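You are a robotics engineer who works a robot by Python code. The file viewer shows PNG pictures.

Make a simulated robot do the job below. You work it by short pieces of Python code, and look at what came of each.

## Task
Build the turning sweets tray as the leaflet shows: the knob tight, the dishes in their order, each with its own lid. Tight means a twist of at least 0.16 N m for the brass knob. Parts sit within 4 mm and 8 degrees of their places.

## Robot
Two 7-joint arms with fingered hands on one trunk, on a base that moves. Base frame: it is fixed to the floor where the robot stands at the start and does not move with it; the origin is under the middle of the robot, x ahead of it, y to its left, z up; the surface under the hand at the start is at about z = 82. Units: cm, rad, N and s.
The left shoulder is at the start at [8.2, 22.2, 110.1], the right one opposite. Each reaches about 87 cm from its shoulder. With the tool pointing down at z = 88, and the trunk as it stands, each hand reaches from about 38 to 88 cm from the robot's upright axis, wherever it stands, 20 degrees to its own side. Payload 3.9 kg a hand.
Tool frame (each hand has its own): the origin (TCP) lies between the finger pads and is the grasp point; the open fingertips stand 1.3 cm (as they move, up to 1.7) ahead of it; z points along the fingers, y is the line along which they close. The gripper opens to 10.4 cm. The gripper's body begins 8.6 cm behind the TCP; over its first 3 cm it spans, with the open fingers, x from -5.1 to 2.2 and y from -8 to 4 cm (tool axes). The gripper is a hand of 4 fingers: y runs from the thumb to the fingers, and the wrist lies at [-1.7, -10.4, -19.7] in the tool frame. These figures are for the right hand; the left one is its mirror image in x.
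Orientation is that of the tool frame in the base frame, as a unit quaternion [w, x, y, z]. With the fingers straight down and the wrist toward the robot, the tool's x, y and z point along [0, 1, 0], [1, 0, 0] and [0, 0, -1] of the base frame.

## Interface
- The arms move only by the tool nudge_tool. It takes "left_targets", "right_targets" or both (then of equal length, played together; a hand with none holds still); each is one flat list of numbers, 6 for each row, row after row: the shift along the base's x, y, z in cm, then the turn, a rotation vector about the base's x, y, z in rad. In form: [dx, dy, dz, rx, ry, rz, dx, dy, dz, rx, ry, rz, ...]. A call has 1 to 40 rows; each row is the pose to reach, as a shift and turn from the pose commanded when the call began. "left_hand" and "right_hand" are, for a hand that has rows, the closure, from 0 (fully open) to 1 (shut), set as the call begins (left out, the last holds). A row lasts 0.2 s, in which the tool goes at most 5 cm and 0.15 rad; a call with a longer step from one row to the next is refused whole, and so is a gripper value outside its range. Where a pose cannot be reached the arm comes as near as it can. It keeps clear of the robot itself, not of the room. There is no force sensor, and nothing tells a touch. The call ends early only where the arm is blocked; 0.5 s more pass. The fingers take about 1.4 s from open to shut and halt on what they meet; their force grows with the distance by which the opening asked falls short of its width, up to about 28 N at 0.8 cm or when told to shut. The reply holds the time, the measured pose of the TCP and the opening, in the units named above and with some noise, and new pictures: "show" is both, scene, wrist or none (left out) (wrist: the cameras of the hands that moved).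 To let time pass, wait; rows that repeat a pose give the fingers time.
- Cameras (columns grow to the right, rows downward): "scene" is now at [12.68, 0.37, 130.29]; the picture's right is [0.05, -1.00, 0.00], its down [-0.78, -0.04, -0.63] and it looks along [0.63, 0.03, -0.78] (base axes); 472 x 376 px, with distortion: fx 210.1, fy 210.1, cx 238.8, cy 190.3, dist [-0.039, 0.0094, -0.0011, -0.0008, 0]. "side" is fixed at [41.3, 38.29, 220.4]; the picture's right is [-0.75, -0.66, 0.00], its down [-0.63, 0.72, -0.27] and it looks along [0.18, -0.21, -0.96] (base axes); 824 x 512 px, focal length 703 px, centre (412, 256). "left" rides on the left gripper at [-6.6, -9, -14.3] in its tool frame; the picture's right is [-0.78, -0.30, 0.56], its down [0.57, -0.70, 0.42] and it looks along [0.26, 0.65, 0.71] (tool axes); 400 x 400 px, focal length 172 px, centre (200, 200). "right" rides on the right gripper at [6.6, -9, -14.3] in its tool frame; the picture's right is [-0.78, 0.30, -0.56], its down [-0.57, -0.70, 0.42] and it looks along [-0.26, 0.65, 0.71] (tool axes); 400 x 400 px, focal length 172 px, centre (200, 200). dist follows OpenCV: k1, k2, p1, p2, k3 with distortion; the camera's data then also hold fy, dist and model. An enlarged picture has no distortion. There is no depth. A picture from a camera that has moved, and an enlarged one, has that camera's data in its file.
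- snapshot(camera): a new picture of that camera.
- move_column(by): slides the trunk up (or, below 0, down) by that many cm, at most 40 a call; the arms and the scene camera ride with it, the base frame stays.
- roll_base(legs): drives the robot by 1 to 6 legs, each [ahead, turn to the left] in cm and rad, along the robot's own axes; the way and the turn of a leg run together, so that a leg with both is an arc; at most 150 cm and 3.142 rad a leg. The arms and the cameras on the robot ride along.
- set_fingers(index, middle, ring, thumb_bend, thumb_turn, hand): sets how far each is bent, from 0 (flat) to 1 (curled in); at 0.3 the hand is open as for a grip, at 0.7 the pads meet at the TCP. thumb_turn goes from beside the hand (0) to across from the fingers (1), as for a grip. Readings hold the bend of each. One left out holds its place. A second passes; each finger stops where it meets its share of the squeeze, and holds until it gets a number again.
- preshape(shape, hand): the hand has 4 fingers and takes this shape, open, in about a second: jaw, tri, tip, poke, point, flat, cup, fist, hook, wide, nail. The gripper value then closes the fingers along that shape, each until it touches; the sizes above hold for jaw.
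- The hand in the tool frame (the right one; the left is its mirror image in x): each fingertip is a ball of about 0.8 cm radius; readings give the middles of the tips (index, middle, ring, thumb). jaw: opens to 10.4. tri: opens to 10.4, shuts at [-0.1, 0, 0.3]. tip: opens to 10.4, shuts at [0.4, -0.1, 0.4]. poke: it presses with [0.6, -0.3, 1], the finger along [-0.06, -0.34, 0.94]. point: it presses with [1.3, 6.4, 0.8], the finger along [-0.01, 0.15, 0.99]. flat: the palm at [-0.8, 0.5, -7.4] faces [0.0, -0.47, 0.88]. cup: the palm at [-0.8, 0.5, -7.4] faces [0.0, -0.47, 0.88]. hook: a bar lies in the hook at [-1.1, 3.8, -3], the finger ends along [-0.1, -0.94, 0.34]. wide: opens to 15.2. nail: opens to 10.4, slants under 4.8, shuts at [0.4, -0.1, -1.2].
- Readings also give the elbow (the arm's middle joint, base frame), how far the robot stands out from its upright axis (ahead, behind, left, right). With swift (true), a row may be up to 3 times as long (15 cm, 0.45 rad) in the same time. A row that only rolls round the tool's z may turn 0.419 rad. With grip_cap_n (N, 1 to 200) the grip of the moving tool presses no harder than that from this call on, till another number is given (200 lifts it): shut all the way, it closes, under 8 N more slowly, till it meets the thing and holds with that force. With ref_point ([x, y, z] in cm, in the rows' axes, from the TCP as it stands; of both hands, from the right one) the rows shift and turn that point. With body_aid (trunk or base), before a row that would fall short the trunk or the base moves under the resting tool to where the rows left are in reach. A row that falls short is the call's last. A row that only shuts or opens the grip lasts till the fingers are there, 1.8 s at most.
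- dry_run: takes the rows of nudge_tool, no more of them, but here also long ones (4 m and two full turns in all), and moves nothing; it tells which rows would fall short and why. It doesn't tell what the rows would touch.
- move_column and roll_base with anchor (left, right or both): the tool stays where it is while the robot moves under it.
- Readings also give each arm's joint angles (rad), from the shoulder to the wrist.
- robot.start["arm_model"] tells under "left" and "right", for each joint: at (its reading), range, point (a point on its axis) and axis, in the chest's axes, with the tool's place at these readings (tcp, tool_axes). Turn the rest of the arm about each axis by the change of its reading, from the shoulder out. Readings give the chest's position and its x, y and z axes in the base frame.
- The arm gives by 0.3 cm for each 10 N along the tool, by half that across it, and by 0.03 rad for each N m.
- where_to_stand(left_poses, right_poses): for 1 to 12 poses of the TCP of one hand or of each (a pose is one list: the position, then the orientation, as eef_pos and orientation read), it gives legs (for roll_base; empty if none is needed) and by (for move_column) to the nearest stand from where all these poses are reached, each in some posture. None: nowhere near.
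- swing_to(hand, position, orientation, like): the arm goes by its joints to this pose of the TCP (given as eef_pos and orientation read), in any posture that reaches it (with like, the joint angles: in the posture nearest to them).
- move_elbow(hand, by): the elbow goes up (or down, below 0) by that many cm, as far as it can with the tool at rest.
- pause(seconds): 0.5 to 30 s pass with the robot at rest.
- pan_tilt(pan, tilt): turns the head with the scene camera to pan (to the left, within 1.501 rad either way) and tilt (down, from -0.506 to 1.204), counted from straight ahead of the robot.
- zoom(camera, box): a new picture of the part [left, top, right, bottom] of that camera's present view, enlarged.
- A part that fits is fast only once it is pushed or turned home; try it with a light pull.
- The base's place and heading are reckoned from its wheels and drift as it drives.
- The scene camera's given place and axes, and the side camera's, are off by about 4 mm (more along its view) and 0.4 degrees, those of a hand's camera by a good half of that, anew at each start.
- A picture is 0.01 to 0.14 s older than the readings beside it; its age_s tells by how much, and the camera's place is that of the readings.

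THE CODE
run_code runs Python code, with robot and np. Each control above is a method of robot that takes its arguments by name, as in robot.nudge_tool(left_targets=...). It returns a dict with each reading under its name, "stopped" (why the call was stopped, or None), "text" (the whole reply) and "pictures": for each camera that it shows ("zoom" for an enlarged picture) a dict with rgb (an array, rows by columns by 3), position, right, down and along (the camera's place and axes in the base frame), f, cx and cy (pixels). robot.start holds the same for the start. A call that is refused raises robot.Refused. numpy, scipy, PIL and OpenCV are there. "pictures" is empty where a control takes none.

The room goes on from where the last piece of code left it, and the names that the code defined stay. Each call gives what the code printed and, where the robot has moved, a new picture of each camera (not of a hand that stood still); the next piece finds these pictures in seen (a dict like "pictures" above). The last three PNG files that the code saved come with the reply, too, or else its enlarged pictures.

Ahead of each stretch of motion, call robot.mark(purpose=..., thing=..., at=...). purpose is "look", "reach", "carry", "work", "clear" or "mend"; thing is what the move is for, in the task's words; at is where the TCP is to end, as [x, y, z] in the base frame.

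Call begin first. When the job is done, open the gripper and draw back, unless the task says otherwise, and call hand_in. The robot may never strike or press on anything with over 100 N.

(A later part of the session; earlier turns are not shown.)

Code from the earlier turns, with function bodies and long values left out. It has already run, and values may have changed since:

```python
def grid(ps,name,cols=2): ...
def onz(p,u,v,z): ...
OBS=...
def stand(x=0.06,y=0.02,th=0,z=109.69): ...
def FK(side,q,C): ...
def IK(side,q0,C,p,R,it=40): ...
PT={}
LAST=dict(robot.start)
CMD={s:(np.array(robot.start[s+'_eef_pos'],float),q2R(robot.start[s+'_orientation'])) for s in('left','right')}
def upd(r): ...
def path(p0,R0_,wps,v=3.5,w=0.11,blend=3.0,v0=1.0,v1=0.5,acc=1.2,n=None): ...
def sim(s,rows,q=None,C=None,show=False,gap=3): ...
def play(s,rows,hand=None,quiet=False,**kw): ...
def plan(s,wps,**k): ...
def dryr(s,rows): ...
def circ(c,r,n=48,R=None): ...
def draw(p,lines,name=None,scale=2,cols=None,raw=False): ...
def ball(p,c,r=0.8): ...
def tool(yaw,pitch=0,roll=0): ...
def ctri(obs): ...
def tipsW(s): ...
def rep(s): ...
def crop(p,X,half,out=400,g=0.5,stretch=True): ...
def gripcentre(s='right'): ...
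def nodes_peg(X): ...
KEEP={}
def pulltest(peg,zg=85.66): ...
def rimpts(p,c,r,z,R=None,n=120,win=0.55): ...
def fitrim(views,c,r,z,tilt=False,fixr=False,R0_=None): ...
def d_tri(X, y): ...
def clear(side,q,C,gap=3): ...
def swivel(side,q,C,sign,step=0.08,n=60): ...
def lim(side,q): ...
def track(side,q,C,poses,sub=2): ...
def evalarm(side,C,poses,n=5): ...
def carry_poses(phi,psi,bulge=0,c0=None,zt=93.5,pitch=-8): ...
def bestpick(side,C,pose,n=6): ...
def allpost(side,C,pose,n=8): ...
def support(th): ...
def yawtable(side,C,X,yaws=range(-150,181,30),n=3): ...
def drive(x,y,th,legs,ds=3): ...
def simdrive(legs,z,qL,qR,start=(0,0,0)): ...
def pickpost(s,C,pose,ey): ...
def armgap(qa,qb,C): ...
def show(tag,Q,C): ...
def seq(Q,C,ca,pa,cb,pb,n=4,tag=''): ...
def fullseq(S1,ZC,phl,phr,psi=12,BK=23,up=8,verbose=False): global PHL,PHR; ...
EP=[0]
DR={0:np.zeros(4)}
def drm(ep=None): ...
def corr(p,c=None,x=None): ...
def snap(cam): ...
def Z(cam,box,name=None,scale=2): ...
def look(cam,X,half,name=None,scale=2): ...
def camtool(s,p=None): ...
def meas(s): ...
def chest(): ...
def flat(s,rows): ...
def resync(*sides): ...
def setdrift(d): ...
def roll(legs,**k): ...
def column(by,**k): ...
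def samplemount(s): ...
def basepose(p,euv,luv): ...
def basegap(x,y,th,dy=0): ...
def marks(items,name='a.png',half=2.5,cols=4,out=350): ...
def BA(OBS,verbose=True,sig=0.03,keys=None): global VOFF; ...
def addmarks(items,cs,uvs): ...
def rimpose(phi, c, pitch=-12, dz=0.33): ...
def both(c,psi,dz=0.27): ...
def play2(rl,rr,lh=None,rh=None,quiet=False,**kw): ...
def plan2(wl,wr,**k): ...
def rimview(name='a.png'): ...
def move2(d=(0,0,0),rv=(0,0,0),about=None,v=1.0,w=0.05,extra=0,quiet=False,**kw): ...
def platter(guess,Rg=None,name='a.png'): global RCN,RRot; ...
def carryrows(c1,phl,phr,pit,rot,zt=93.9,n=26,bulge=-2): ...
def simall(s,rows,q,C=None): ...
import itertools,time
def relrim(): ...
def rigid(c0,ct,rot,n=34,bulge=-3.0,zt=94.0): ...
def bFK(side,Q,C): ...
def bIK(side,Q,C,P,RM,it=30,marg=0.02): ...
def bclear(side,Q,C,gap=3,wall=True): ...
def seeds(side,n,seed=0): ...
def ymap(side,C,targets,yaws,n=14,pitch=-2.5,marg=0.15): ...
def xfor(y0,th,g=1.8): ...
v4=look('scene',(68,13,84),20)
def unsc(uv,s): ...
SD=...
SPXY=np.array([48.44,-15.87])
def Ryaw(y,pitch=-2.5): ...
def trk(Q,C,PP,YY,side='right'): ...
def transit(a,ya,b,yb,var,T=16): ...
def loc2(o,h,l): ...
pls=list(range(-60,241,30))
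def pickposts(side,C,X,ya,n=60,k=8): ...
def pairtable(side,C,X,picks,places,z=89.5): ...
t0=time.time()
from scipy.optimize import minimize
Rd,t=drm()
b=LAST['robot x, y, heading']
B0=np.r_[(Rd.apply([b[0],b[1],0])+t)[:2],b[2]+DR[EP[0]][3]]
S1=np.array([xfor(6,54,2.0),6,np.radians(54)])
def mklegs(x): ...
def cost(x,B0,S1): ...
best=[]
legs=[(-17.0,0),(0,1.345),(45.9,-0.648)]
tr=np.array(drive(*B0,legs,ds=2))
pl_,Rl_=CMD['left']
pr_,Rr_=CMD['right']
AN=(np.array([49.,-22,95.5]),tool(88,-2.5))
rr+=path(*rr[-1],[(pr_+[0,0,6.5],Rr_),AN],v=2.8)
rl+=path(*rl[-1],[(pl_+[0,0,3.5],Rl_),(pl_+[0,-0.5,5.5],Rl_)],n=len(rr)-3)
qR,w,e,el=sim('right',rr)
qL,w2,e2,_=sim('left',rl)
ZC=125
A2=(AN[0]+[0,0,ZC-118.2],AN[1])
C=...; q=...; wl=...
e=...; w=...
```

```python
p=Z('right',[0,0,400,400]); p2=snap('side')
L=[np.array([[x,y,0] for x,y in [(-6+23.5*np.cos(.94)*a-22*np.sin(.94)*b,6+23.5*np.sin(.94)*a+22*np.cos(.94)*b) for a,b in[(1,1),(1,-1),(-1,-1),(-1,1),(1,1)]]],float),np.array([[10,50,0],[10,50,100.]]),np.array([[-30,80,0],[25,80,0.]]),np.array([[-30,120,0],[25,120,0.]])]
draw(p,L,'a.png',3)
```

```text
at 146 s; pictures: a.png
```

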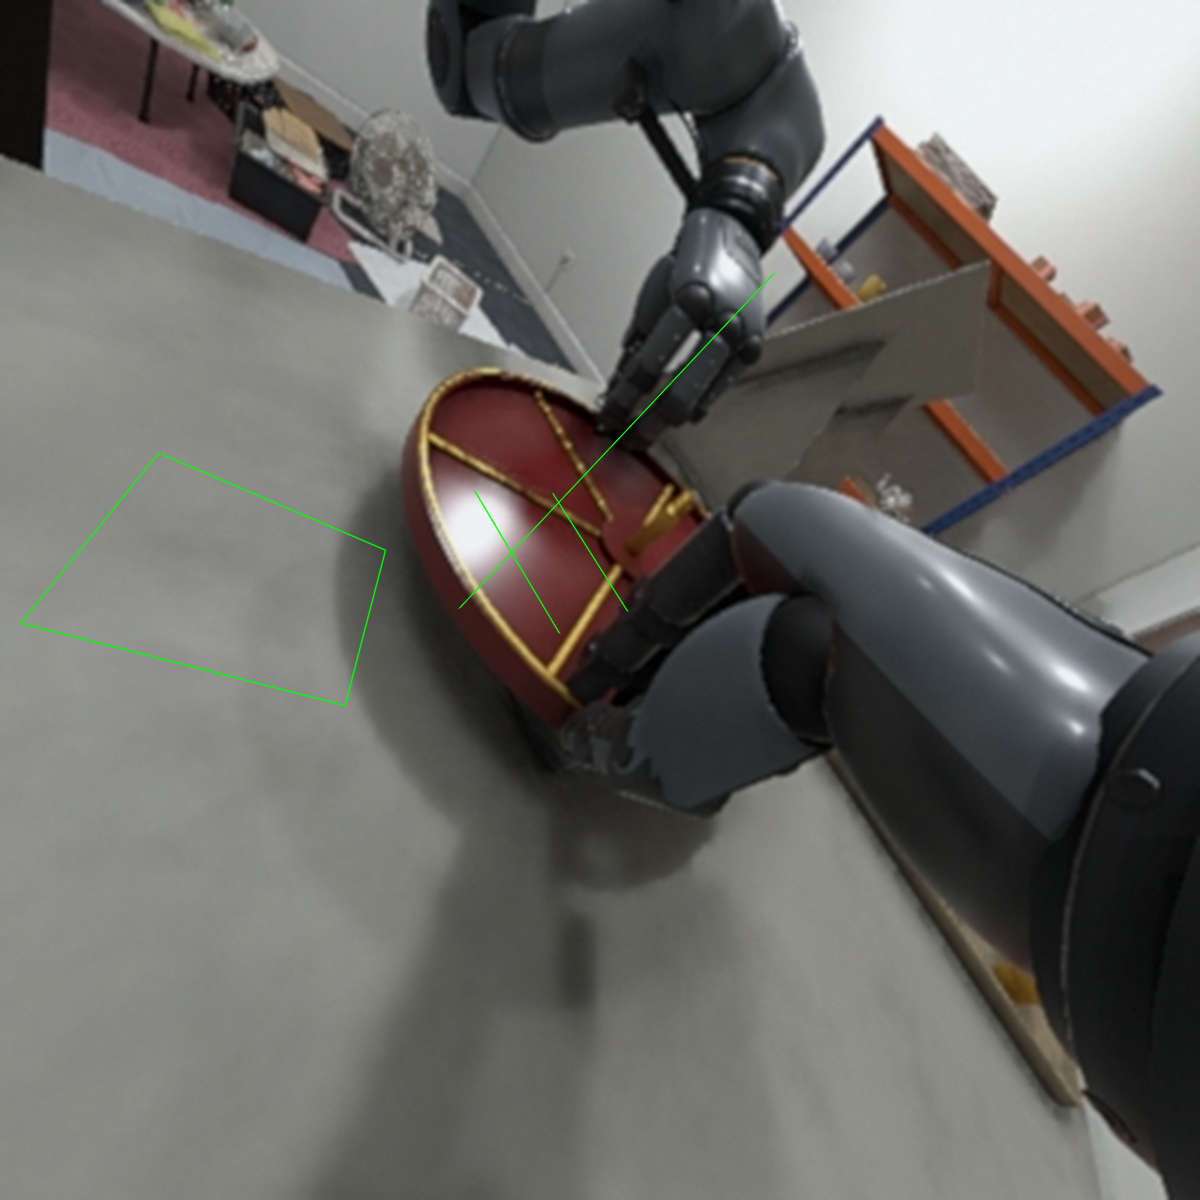

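```python
robot.mark(purpose='clear',thing='red platter',at=[49,-22,95.5])
print(dryr('left',rl)[:22],dryr('right',rr)[:22])
play2(rl,rr,lh=0.66,rh=0.64)
vs=platter(np.r_[SPXY,87.0])
p=Z('scene',[0,0,472,376]); print('rack foot',onz(p,22,203,8))
```

```text
every row is in reach
 every row is in reach

left t 149.3 stop None pos [38.9  -9.44 92.59] err [0.02 0.1  0.13] (read [-0.09  0.01  0.14] ) rot [-1. -4.  2.] w 3.58 
   q [-0.05  0.54 -0.23  2.46  0.76 -1.3  -0.2 ] elb [-2.84, 4.5, 92.72] chest [-2.2, -33.15, 118.32] clr (6.3, 'leaf', 'hand')
   tips [[-0.91, 2.58, 0.39], [1.07, 2.51, 0.39], [2.97, -0.7, -5.36], [0.0, -2.6, 0.3]] bend [0.56, 0.56, 0.95, 0.56, 1.0]
right t 149.3 stop None pos [ 48.86 -21.87  95.58] err [-0.14  0.13  0.08] (read [-0.   -0.04 -0.07] ) rot [ 7. -2.  1.] w 3.67 
   q [ 0.63  0.59 -0.53  2.    1.16 -1.41 -0.26] elb [32.48, -60.79, 100.41] chest [-2.2, -33.15, 118.32] clr (18.1, 'table', 'fore')
   tips [[0.98, 2.74, 0.44], [-1.14, 2.67, 0.36], [-2.94, -0.7, -5.42], [-0.08, -2.76, 0.29]] bend [0.55, 0.55, 0.95, 0.56, 1.0]
rim [ 48.42 -15.87  87.15  11.79] tilt deg [0.25 0.25 0.  ] n [92, 98, 44, 67] rms 0.073
rack foot [ 48.07 160.3    8.  ]
at 149 s; pictures: scene, right, left, side, a.png
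```

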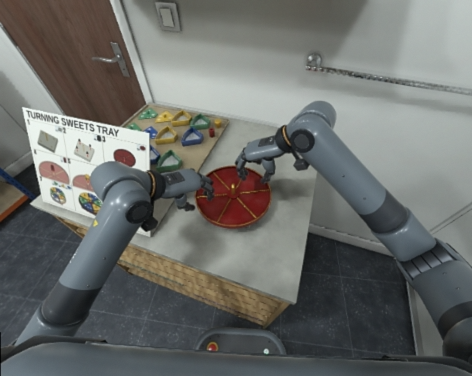

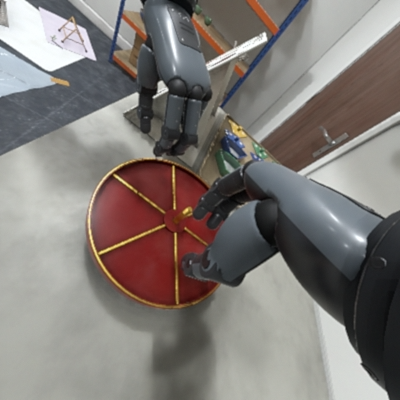

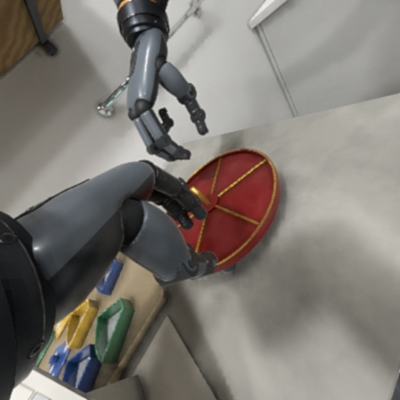

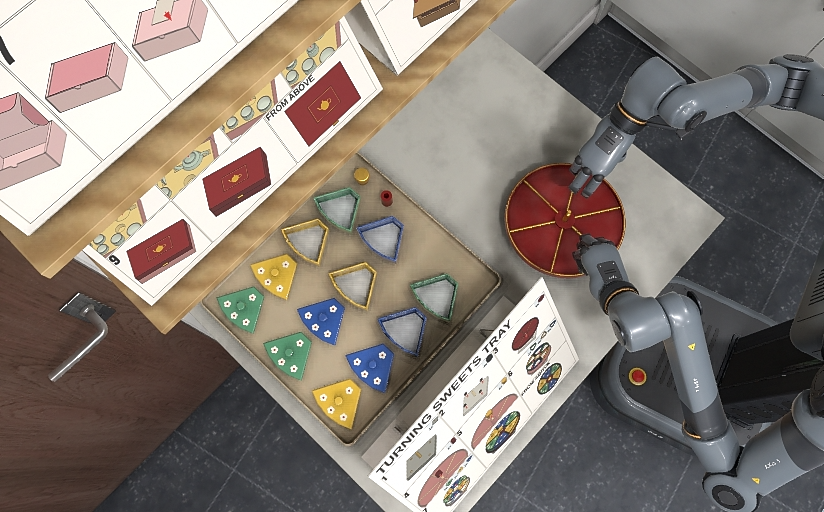

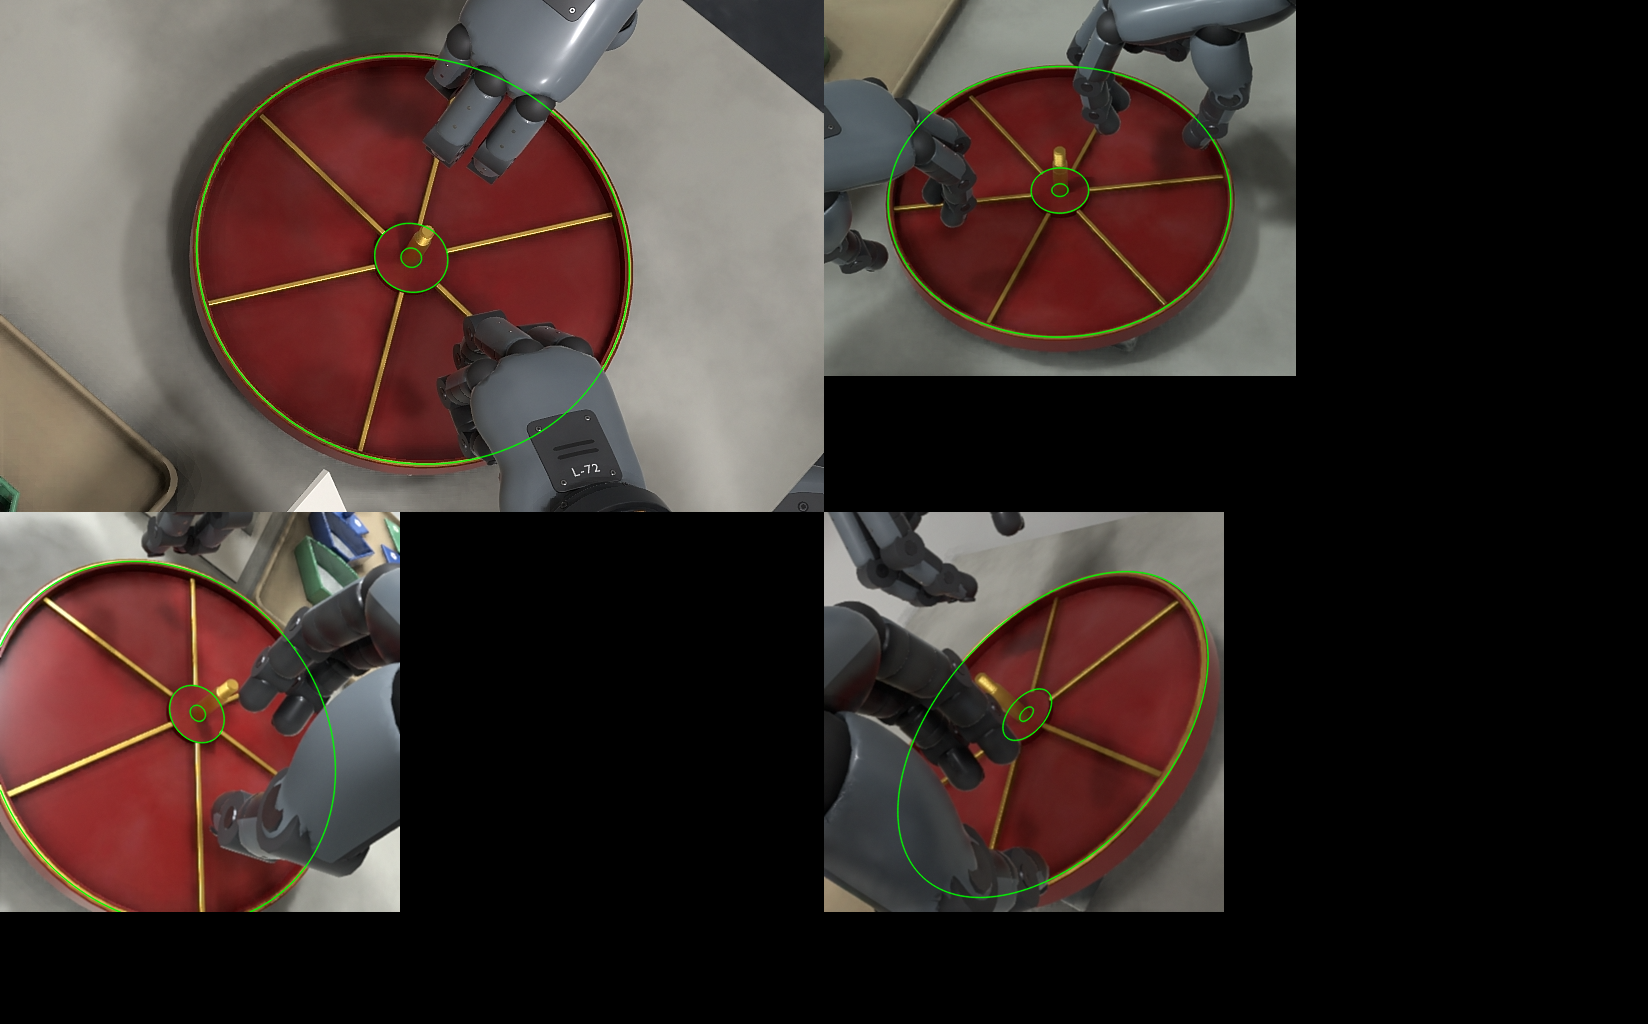

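```python
for k,(v,a,b) in SD.items():
    for j,(p_,q_) in enumerate(zip(unsc(a,2),unsc(b,3))):
        nm=k+'_'+str(j); OBS[nm]=[(v,*p_),(v4,*q_)]; PT[nm]=ctri(OBS[nm])[0]
for k in ['G2a','G2b','G2c','G2d','B1f']+['rib%d'%i for i in range(6)]: OBS.pop(k,None)
RCN=np.r_[48.43,-15.87,87.1]; RC=RCN.copy()
RIB=[float(np.degrees(np.arctan2(*(onz(vs[0],u,v,86.55)-RC)[1::-1]))) for u,v in[(261,116),(612,214),(361,450),(209,302)]]; print(RIB)
robot.mark(purpose='reach',thing='red sleeve',at=[79.1,3.7,85.2])
column(6.7)
legs=[(-17.4,0),(0,1.345),(45.9,-0.648)]
r=roll(legs,anchor='right'); print(r['text'][:300])
rep('right'); rep('left')
```

```text
[-7.635265820170867, -125.51349339839905, 115.90552864506432, 53.502247668323534]
chest [-2.27, -33.17, 125.1] stop None
base [-6.57, 6.0, 0.959] chest [-6.48, 6.09, 124.92] stop None t 175.0
time: 175.0
left_eef_pos: [9.61, 50.6, 99.42]
left_orientation: [0.06, 0.669, 0.734, 0.099]
left_width: 3.58
left_shape: tri
left_bend: [0.56, 0.56, 0.95, 0.56, 1.0]
left_fingertips: [[-0.91, 2.58, 0.39], [1.07, 2.51, 0.39], [2.97, -0.7, -5.36], [0.0, -2.6, 0.3]]
left_joint angles: [-0.051, 0.538, -
right t 175.0 stop None pos [ 48.45 -21.06 102.1 ] err [-0.02  0.03 -0.08] (read [ 0.02 -0.03  0.08] ) rot [-1. -1. -1.] w 3.67 
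   q [-0.87  0.6   1.34  1.87  1.84 -1.84 -1.22] elb [16.57, -27.97, 111.91] chest [-6.48, 6.09, 124.92] clr (18.7, 'shelf', 'wrist')
   tips [[0.98, 2.74, 0.44], [-1.14, 2.67, 0.36], [-2.94, -0.7, -5.42], [-0.08, -2.76, 0.29]] bend [0.55, 0.55, 0.95, 0.56, 1.0]
left t 175.0 stop None pos [ 9.44 50.98 99.29] err [ 0.06  0.03 -0.07] (read [-0.06 -0.03  0.07] ) rot [-0. -0. -1.] w 3.58 
   q [-0.05  0.54 -0.23  2.46  0.76 -1.3  -0.2 ] elb [-31.42, 33.89, 99.63] chest [-6.48, 6.09, 124.92] clr (23.7, 'leaf', 'fing')
   tips [[-0.91, 2.58, 0.39], [1.07, 2.51, 0.39], [2.97, -0.7, -5.36], [0.0, -2.6, 0.3]] bend [0.56, 0.56, 0.95, 0.56, 1.0]
at 175 s; pictures: scene, right, left, side
```

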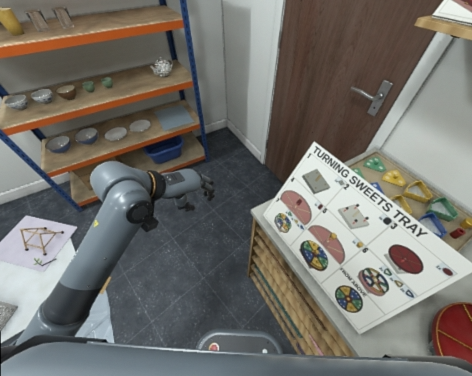

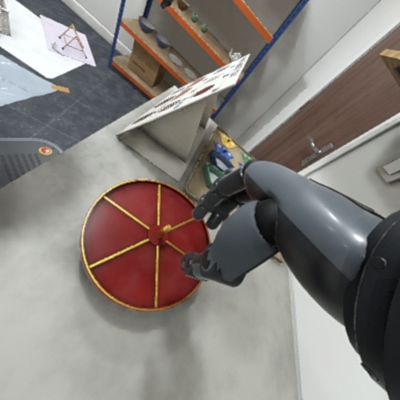

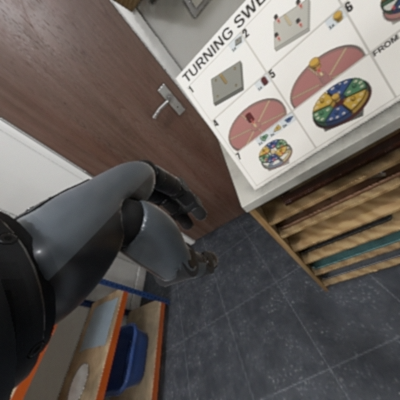

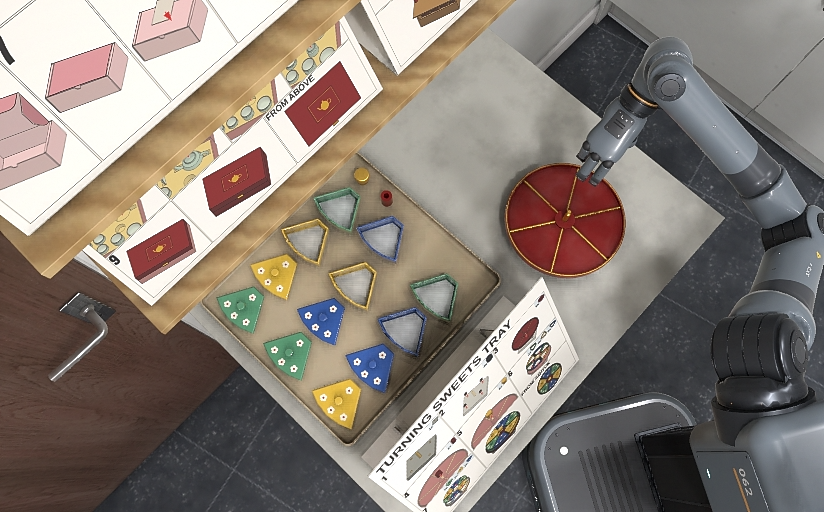

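```python
Z('scene',[265,140,472,335],'b.png',3)
robot.mark(purpose='look',thing='red sleeve',at=[48.5,-21.1,102.1])
upd(robot.pan_tilt(pan=-1.25,tilt=0.8))
items=[('scene','sp'),('scene','slv'),('scene','knob'),('scene','Y1_0'),('scene','B1_2'),('right','sp'),('right','G2_1'),('right','B1_3')]
cs=marks(items,half=2.5)
```

```text
at 177 s; pictures: scene, side, b.png, a.png
```

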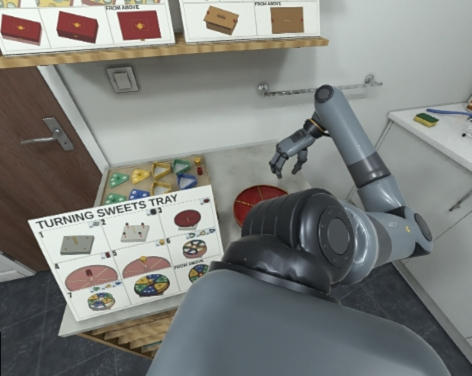

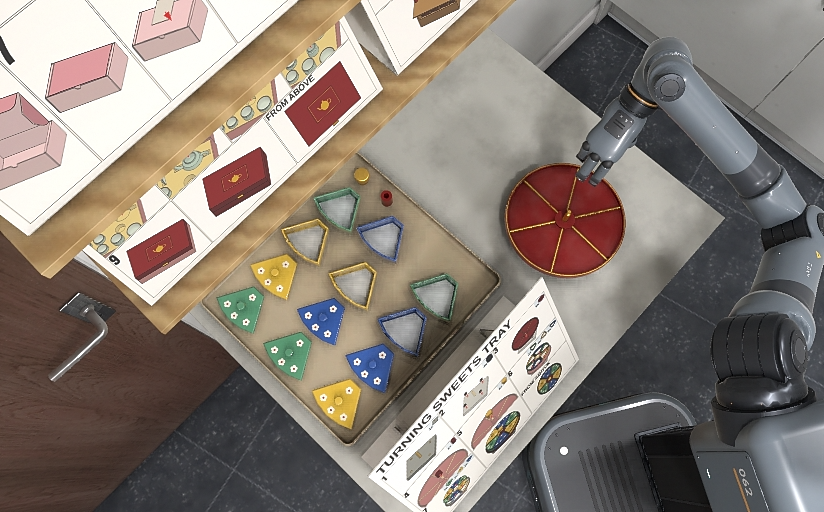

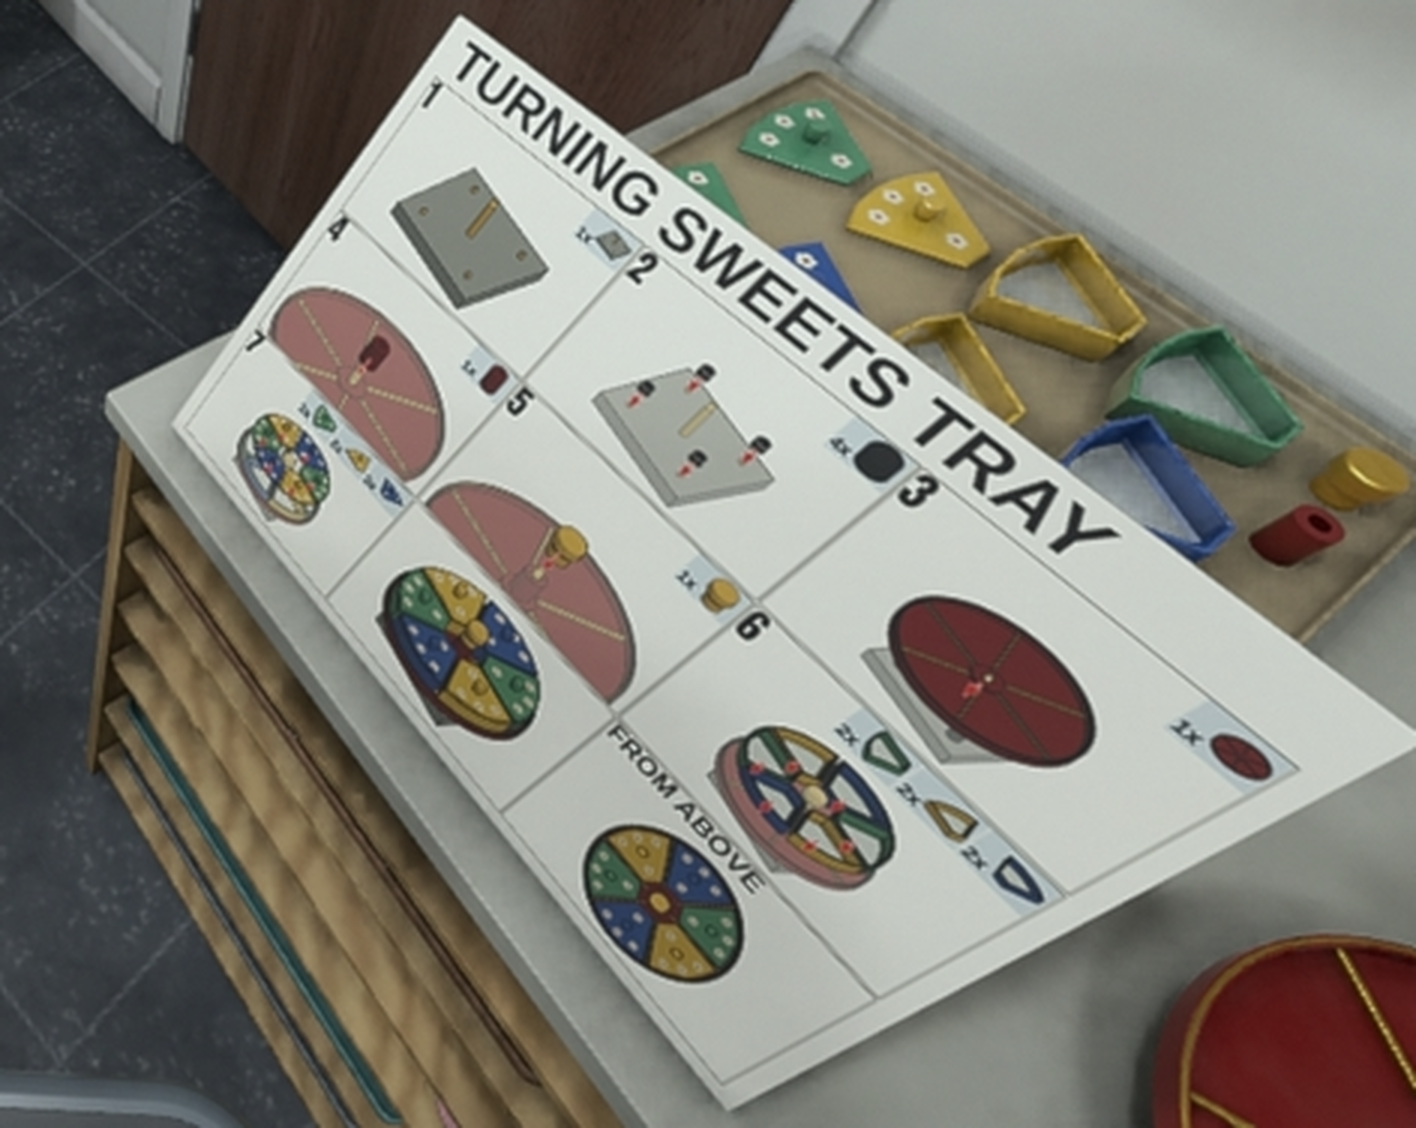

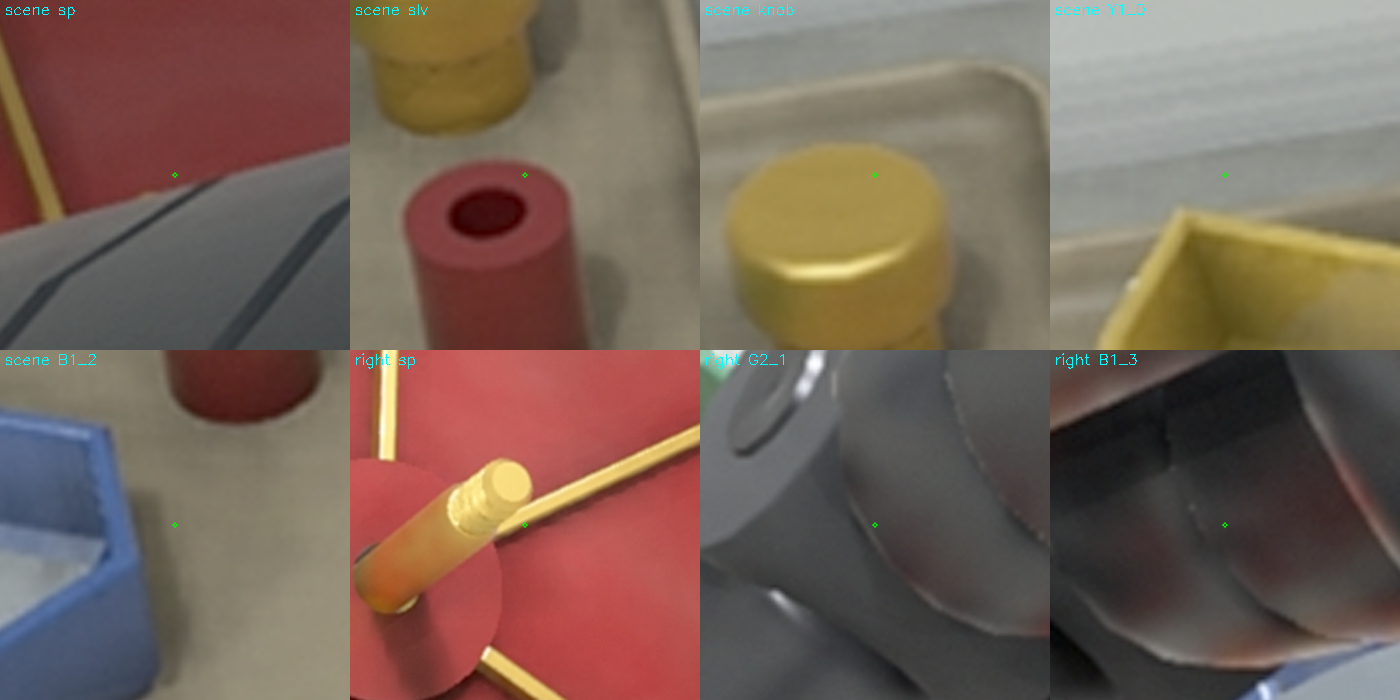

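```python
addmarks(items,cs,[None,(137,213),(137,206),(133,209),(135,215),(162,133),None,None])
t0=time.time(); BA(OBS,keys=['sp','slv','knob','Y1_0','B1_2']); resync(); print(time.time()-t0)
items=[('scene','slv'),('scene','knob'),('scene','Y1_3'),('scene','G1_1'),('side','slv'),('side','knob'),('side','sp'),('right','sp')]
cs=marks(items,half=2.0)
C=chest(); print(C[0],np.degrees(np.arctan2(C[1][1,0],C[1][0,0])))
```

```text
sp [ 48.45 -15.86  91.04] res [0.01 0.02 0.01 0.02 0.02 0.01 0.01 0.01 0.01 0.   0.01 0.01]
knob [86.06  3.5  85.58] res [0.04 0.03 0.05 0.03 0.03]
slv [79.1   3.72 85.68] res [0.02 0.02 0.02 0.04 0.01 0.01 0.01 0.04]
Y1_0 [90.41 23.08 85.15] res [0.01 0.02 0.01]
B1_2 [72.41  6.05 85.08] res [0.   0.01 0.01]
scene [-0.11  0.04  0.02] [ 0.11 -0.24  0.02]
side [-0.02 -0.17  0.04] [-0.01  0.08 -0.35]
right [ 0.2  -0.03  0.09] [-0.28 -0.09  0.2 ]
left [-0.14  0.1  -0.21] [ 0.25 -0.12  0.03]
drift [ 0.21 -0.3   0.01] 0.12209958084544861
2.774212121963501
[ -6.28   5.77 124.93] 55.0653055332492
at 177 s; pictures: a.png
```

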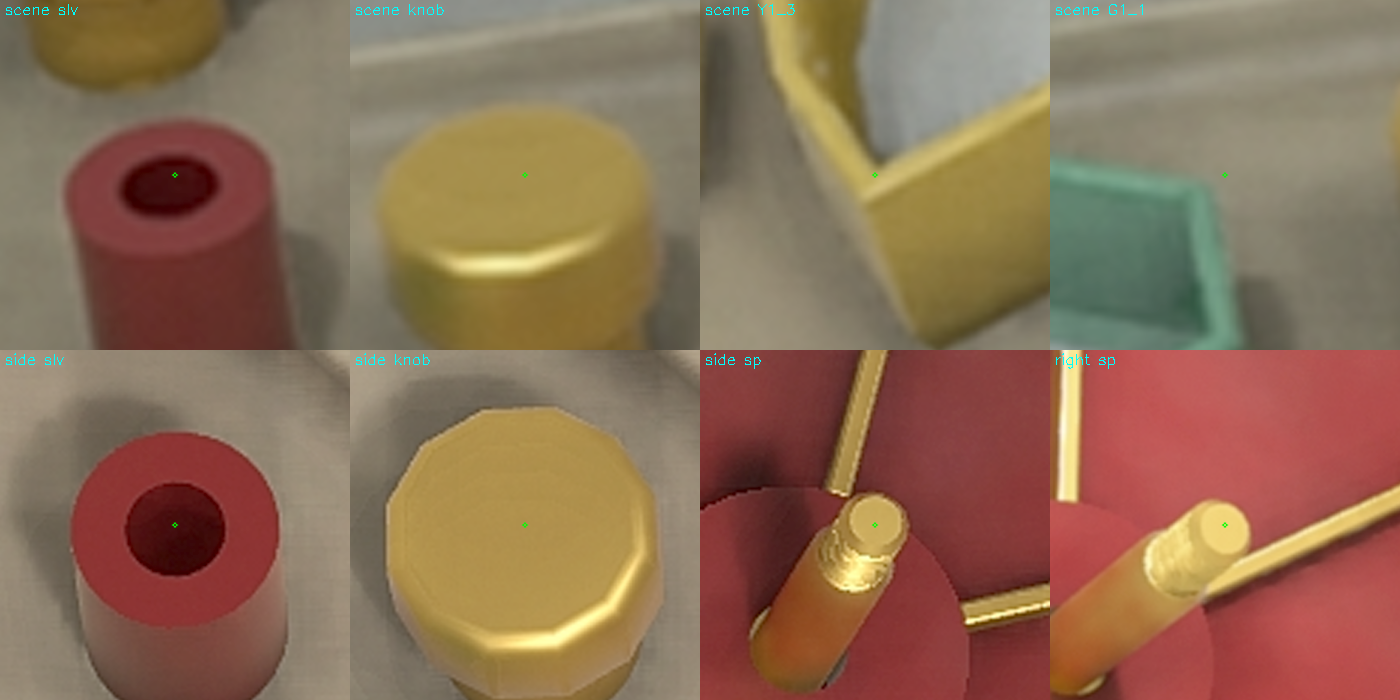

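```python
def go(rows,hand=None,minclr=2.0,**kw):
    q,w,e,el=sim('right',rows); t=dryr('right',rows)
    print('sim',len(rows),'rows',q,w,'err',e,'elb',el,'|',t.split('\n')[0][:150])
    assert w[0]>=minclr or (w[1]=='wall' and w[0]>0.3), 'clearance'
    assert t.startswith('every row'), t
    return play('right',rows,hand=hand,**kw)
def at(X,yaw,pitch=-2.5,off=(0,0,0),roll_=0):
    R=tool(yaw,pitch,roll_); return np.asarray(X,float)-R.apply(off),R
OFFS=np.array([-0.15,0.15,0.35])
g=at(np.r_[PT['slv'][:2],84.75],50,off=OFFS)
robot.mark(purpose='reach',thing='red sleeve',at=[round(float(x),1) for x in g[0]])
rows=plan('right',[(np.array([67,-6,97.]),tool(66,-2.5)),(g[0]+[0,0,5],g[1]),g],v=4,blend=4)
go(rows,hand=0.62)
def handview(lines,X=None,half=3.5,name='a.png',cams=('right','side','scene')):
    T=tipsW('right'); X=CMD['right'][0] if X is None else X; ims=[]; vs=[]
    for cam in cams:
        v=look(cam,X,half+0.5); c=crop(v,X,half,560,0.7,False); vs.append(c); ims.append(draw(c,lines+[ball(c,t) for t in T[[0,1,3]]],scale=1))
    grid(ims,name,len(cams)); return vs
vv=handview([circ(PT['slv'],1.18,48),circ(PT['slv'],0.56,32)])
```

```text
sim 16 rows [ 0.08  0.94  0.33  1.03  1.21 -0.97 -0.62] (6.3, 'wall', 'fing', 12) err 0.02 elb [ 38.29 -10.93 108.93] | every row is in reach
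right t 180.5 stop None pos [78.79  3.72 85.02] err [-0.09  0.03 -0.07] (read [-0.1  -0.09  0.04] ) rot [-4. -0. -1.] w 3.92 
   q [ 0.08  0.92  0.35  1.04  1.18 -0.98 -0.62] elb [37.88, -10.16, 108.49] chest [-6.47, 6.09, 124.96] clr (6.4, 'wall', 'fing')
   tips [[0.84, 2.8, 0.37], [-1.19, 2.85, 0.45], [-2.94, -0.7, -5.42], [0.04, -2.81, 0.3]] bend [0.55, 0.55, 0.95, 0.55, 1.0]
at 180 s; pictures: scene, right, side, a.png
```

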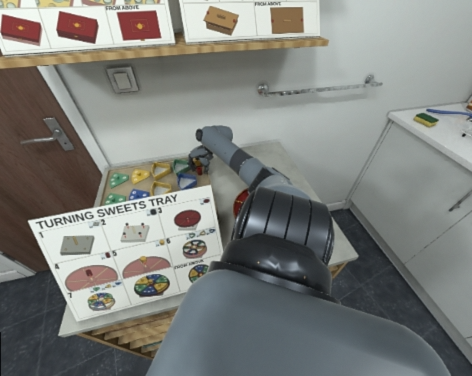

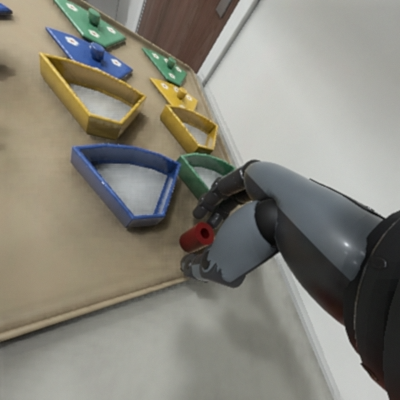

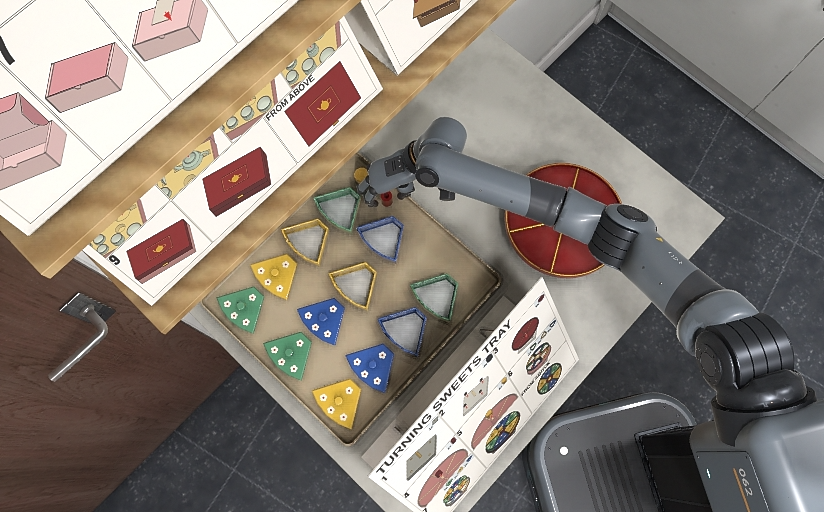

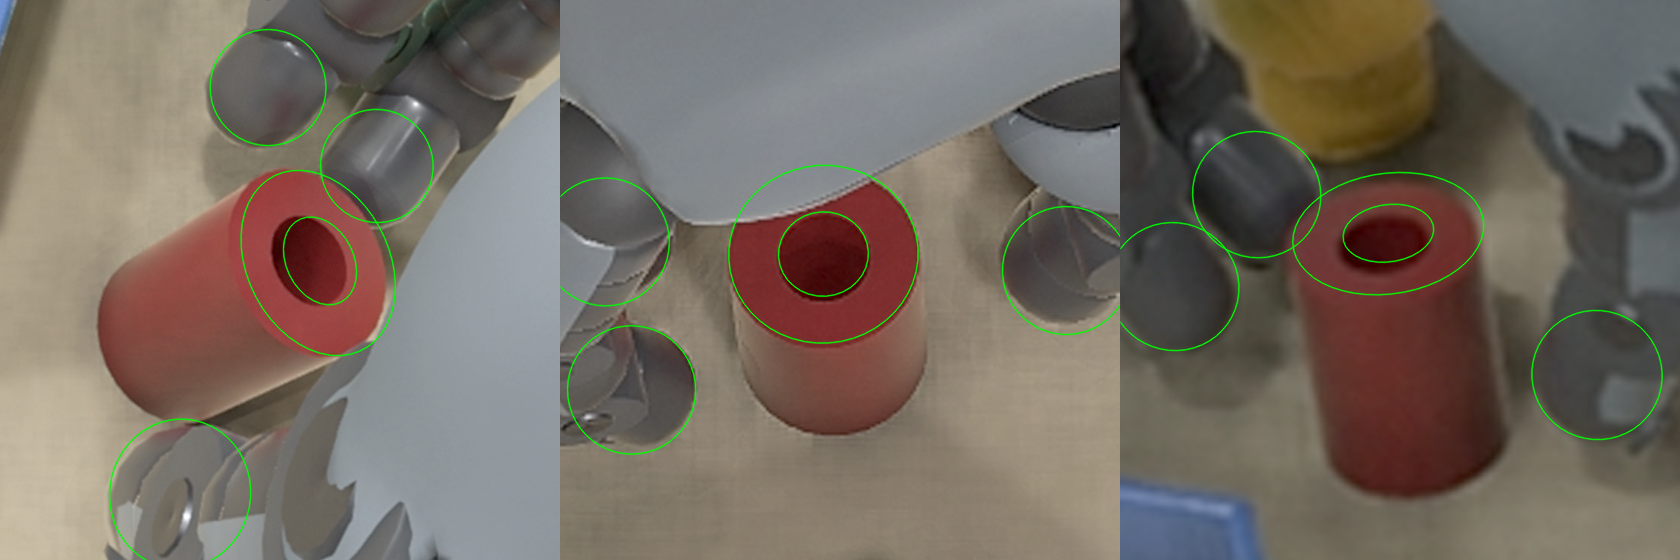

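```python
KEEP['atsleeve']=[look('right',(73.9,10,84),7),look('right',(71.4,21,84),7),look('right',(85,21,84),7),look('right',(85.3,30.2,84),7),look('right',(71.5,30.3,84),7)]
play('right',[CMD['right']]*3,hand=1,grip_cap_n=12)
print(gripcentre())
vv=handview([circ(PT['slv'],1.18,48),circ(PT['slv'],0.56,32),circ(PT['slv']-[0,0,3.1],1.18,48)])
```

```text
right t 182.4 stop None pos [78.79  3.71 85.04] err [-0.09  0.01 -0.06] (read [-0.1  -0.1   0.05] ) rot [-5. -1. -1.] w 1.49 
   q [ 0.08  0.92  0.35  1.04  1.18 -0.98 -0.62] elb [37.88, -10.16, 108.49] chest [-6.47, 6.09, 124.96] clr (6.5, 'wall', 'fing')
   tips [[0.7, 1.04, 0.4], [-1.1, 1.43, 0.39], [-3.06, -0.72, -5.92], [0.02, -1.81, 0.25]] bend [0.68, 0.66, 0.99, 0.62, 1.0]
(array([-0.51, -0.18]), np.float64(1.714432105279366))
at 182 s; pictures: scene, right, side, a.png
```

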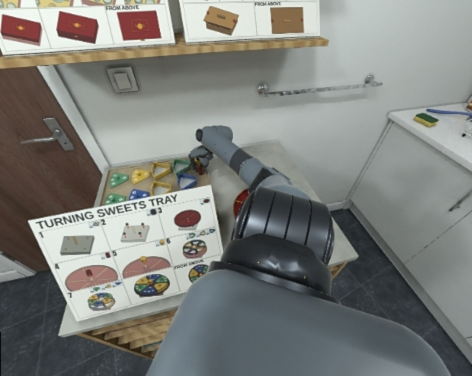

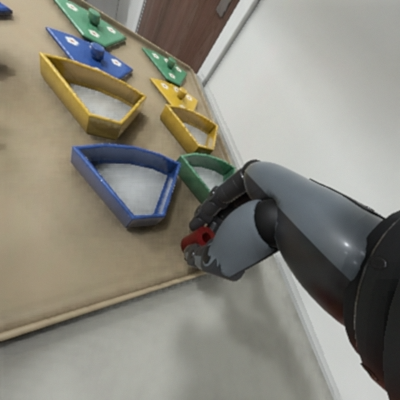

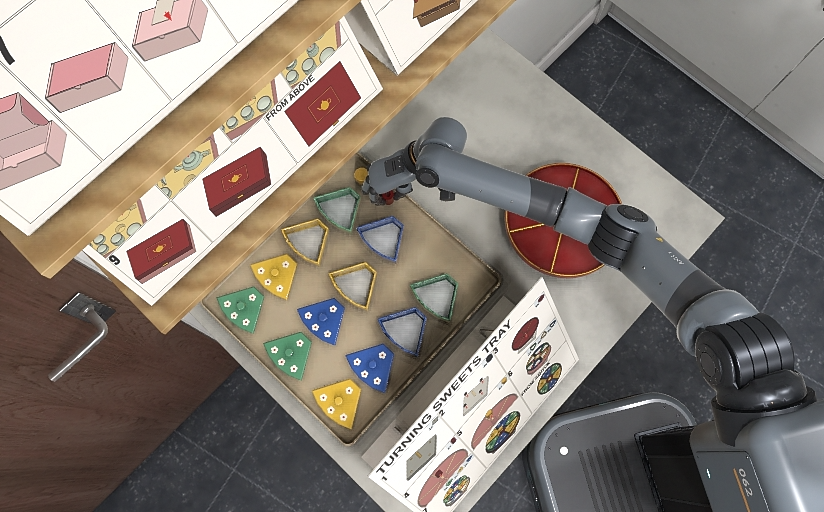

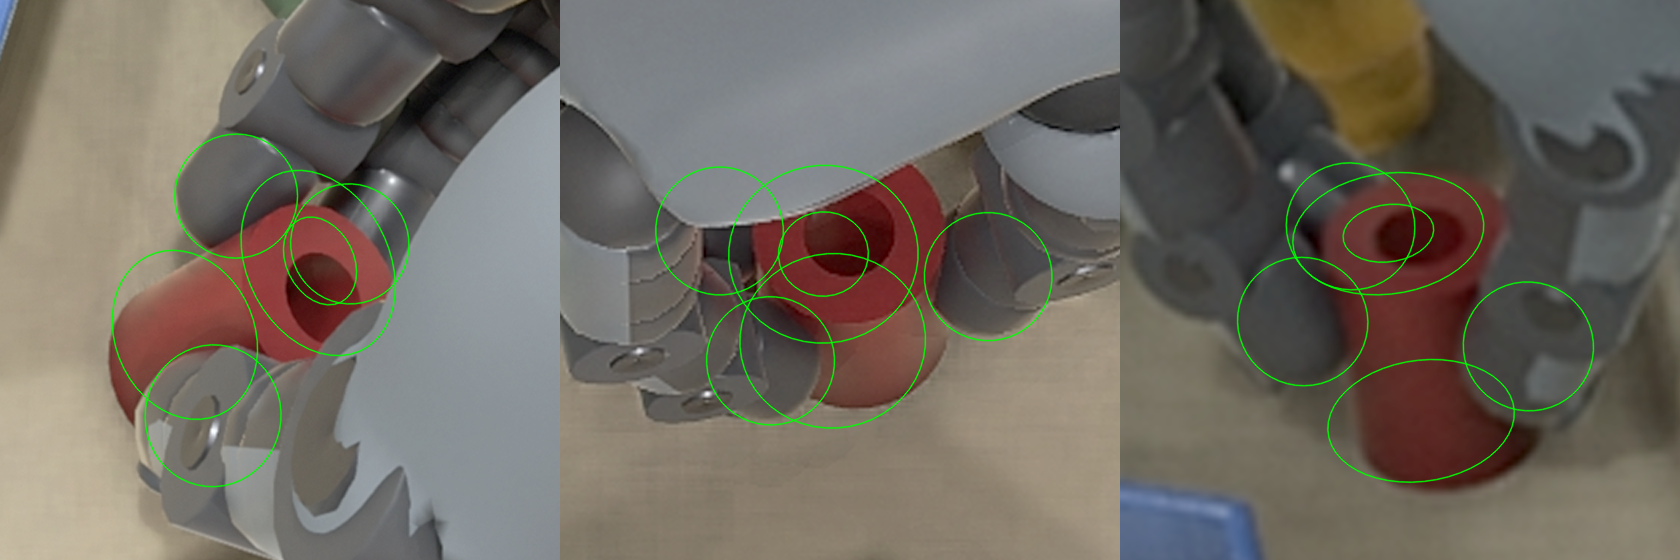

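```python
Xs=onz(vv[1],290,231,85.68); print(Xs,onz(vv[0],323+12,298+2,85.68))
p,R=CMD['right']; LOC=R.inv().apply(Xs-p); print('in hand',LOC)
robot.mark(purpose='carry',thing='red sleeve',at=[48.4,-15.9,89.3])
SP=PT['sp'].copy()
hv=at(SP+[0,0,3.15+0.8],110,off=LOC)
rows=plan('right',[(p+[0,0,6],R),(np.array([64,-7,97.]),tool(82,-2.5)),(hv[0]+[0,0,2.2],hv[1]),hv],v=3.6,blend=3.5)
go(rows)
top=CMD['right'][0]+CMD['right'][1].apply(LOC)
vv=handview([circ(top,1.18,48),circ(top,0.56,32),circ(top-[0,0,3.15],1.18,48),circ(SP,0.33,24)],X=SP+[0,0,1.8],half=3.2,cams=('right','side'))
```

```text
[78.79  2.92 85.68] [79.23  3.09 85.68]
in hand [-0.43 -0.62 -0.61]
sim 17 rows [-0.83  0.62  1.05  1.91  1.78 -1.81 -1.48] (6.3, 'wall', 'fing', 0) err 0.02 elb [ 18.13 -27.2  110.78] | every row is in reach
right t 186.3 stop None pos [ 47.61 -15.38  94.38] err [-0.21  0.02 -0.02] (read [-0.08 -0.   -0.08] ) rot [-3.  0. -1.] w 1.15 
   q [-0.81  0.61  1.05  1.91  1.77 -1.83 -1.48] elb [18.09, -26.67, 110.5] chest [-6.49, 6.09, 124.96] clr (15.4, 'leaf', 'fing')
   tips [[0.7, 1.04, 0.4], [-1.1, 1.43, 0.39], [-3.0, -0.48, -6.43], [0.02, -1.81, 0.25]] bend [0.67, 0.65, 1.0, 0.63, 1.0]
at 186 s; pictures: scene, right, side, a.png
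```

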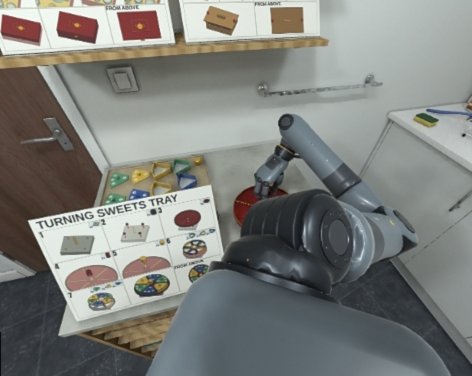

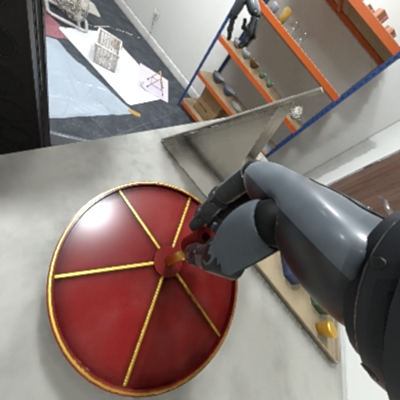

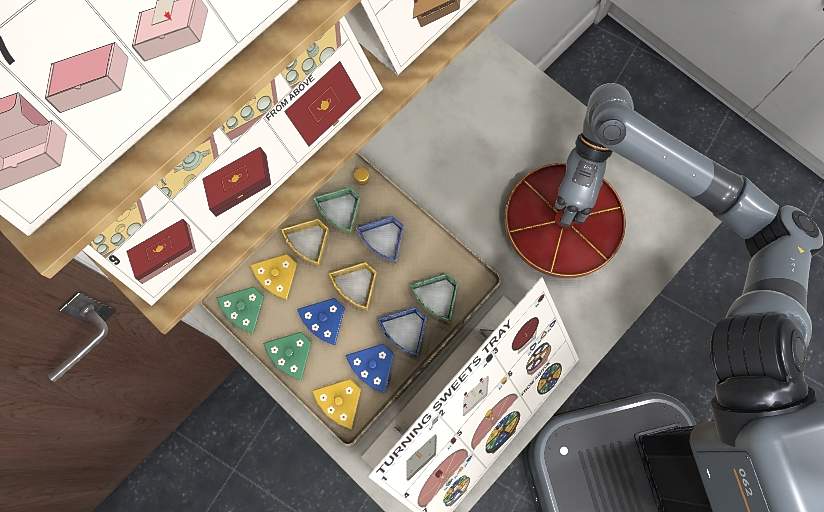

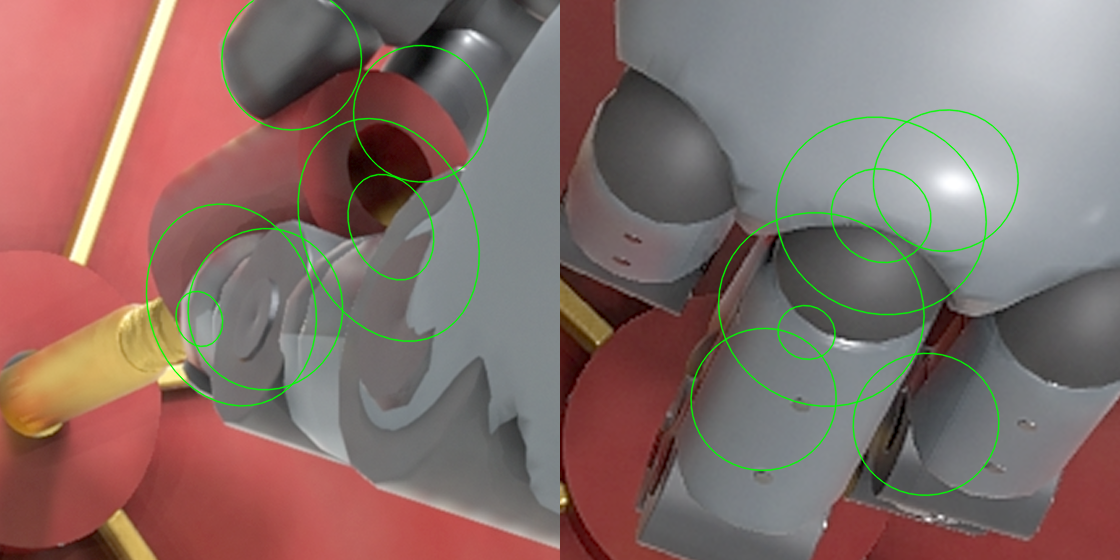

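```python
def onzc(p,u,v,z): return onz(corr(p),u,v,z)
RIB=[float(np.degrees(np.arctan2(*(onzc(vs[0],u,v,86.55)-RC)[1::-1]))) for u,v in[(261,116),(612,214),(361,450),(209,302)]]; print(RIB)
LOC=np.array([-0.47,-0.17,-0.63])
v=look('right',SP+[0,0,-0.5],6); p,R=camtool('right',v); top=p+R.apply(LOC)
c=crop(v,SP+[0,0,-0.5],5.5,1000,0.6,False); HUB=np.r_[RC[:2],86.70]
draw(c,[circ(top,1.18,48),circ(top,0.56,32),circ(top-[0,0,3.15],1.18,48),circ(SP,0.33,24),circ(SP-[0,0,1.1],0.45,24),circ(HUB,2,64),circ(HUB,0.56,32),circ(np.r_[SP[:2],86.7],0.45,32)],'a.png',1)
print(top,top-SP)
```

```text
[-5.83238148989921, -125.7782264581015, 114.29571664534687, 53.7344753534047]
[ 48.12 -15.41  95.01] [-0.33  0.46  3.96]
at 186 s; pictures: a.png
```

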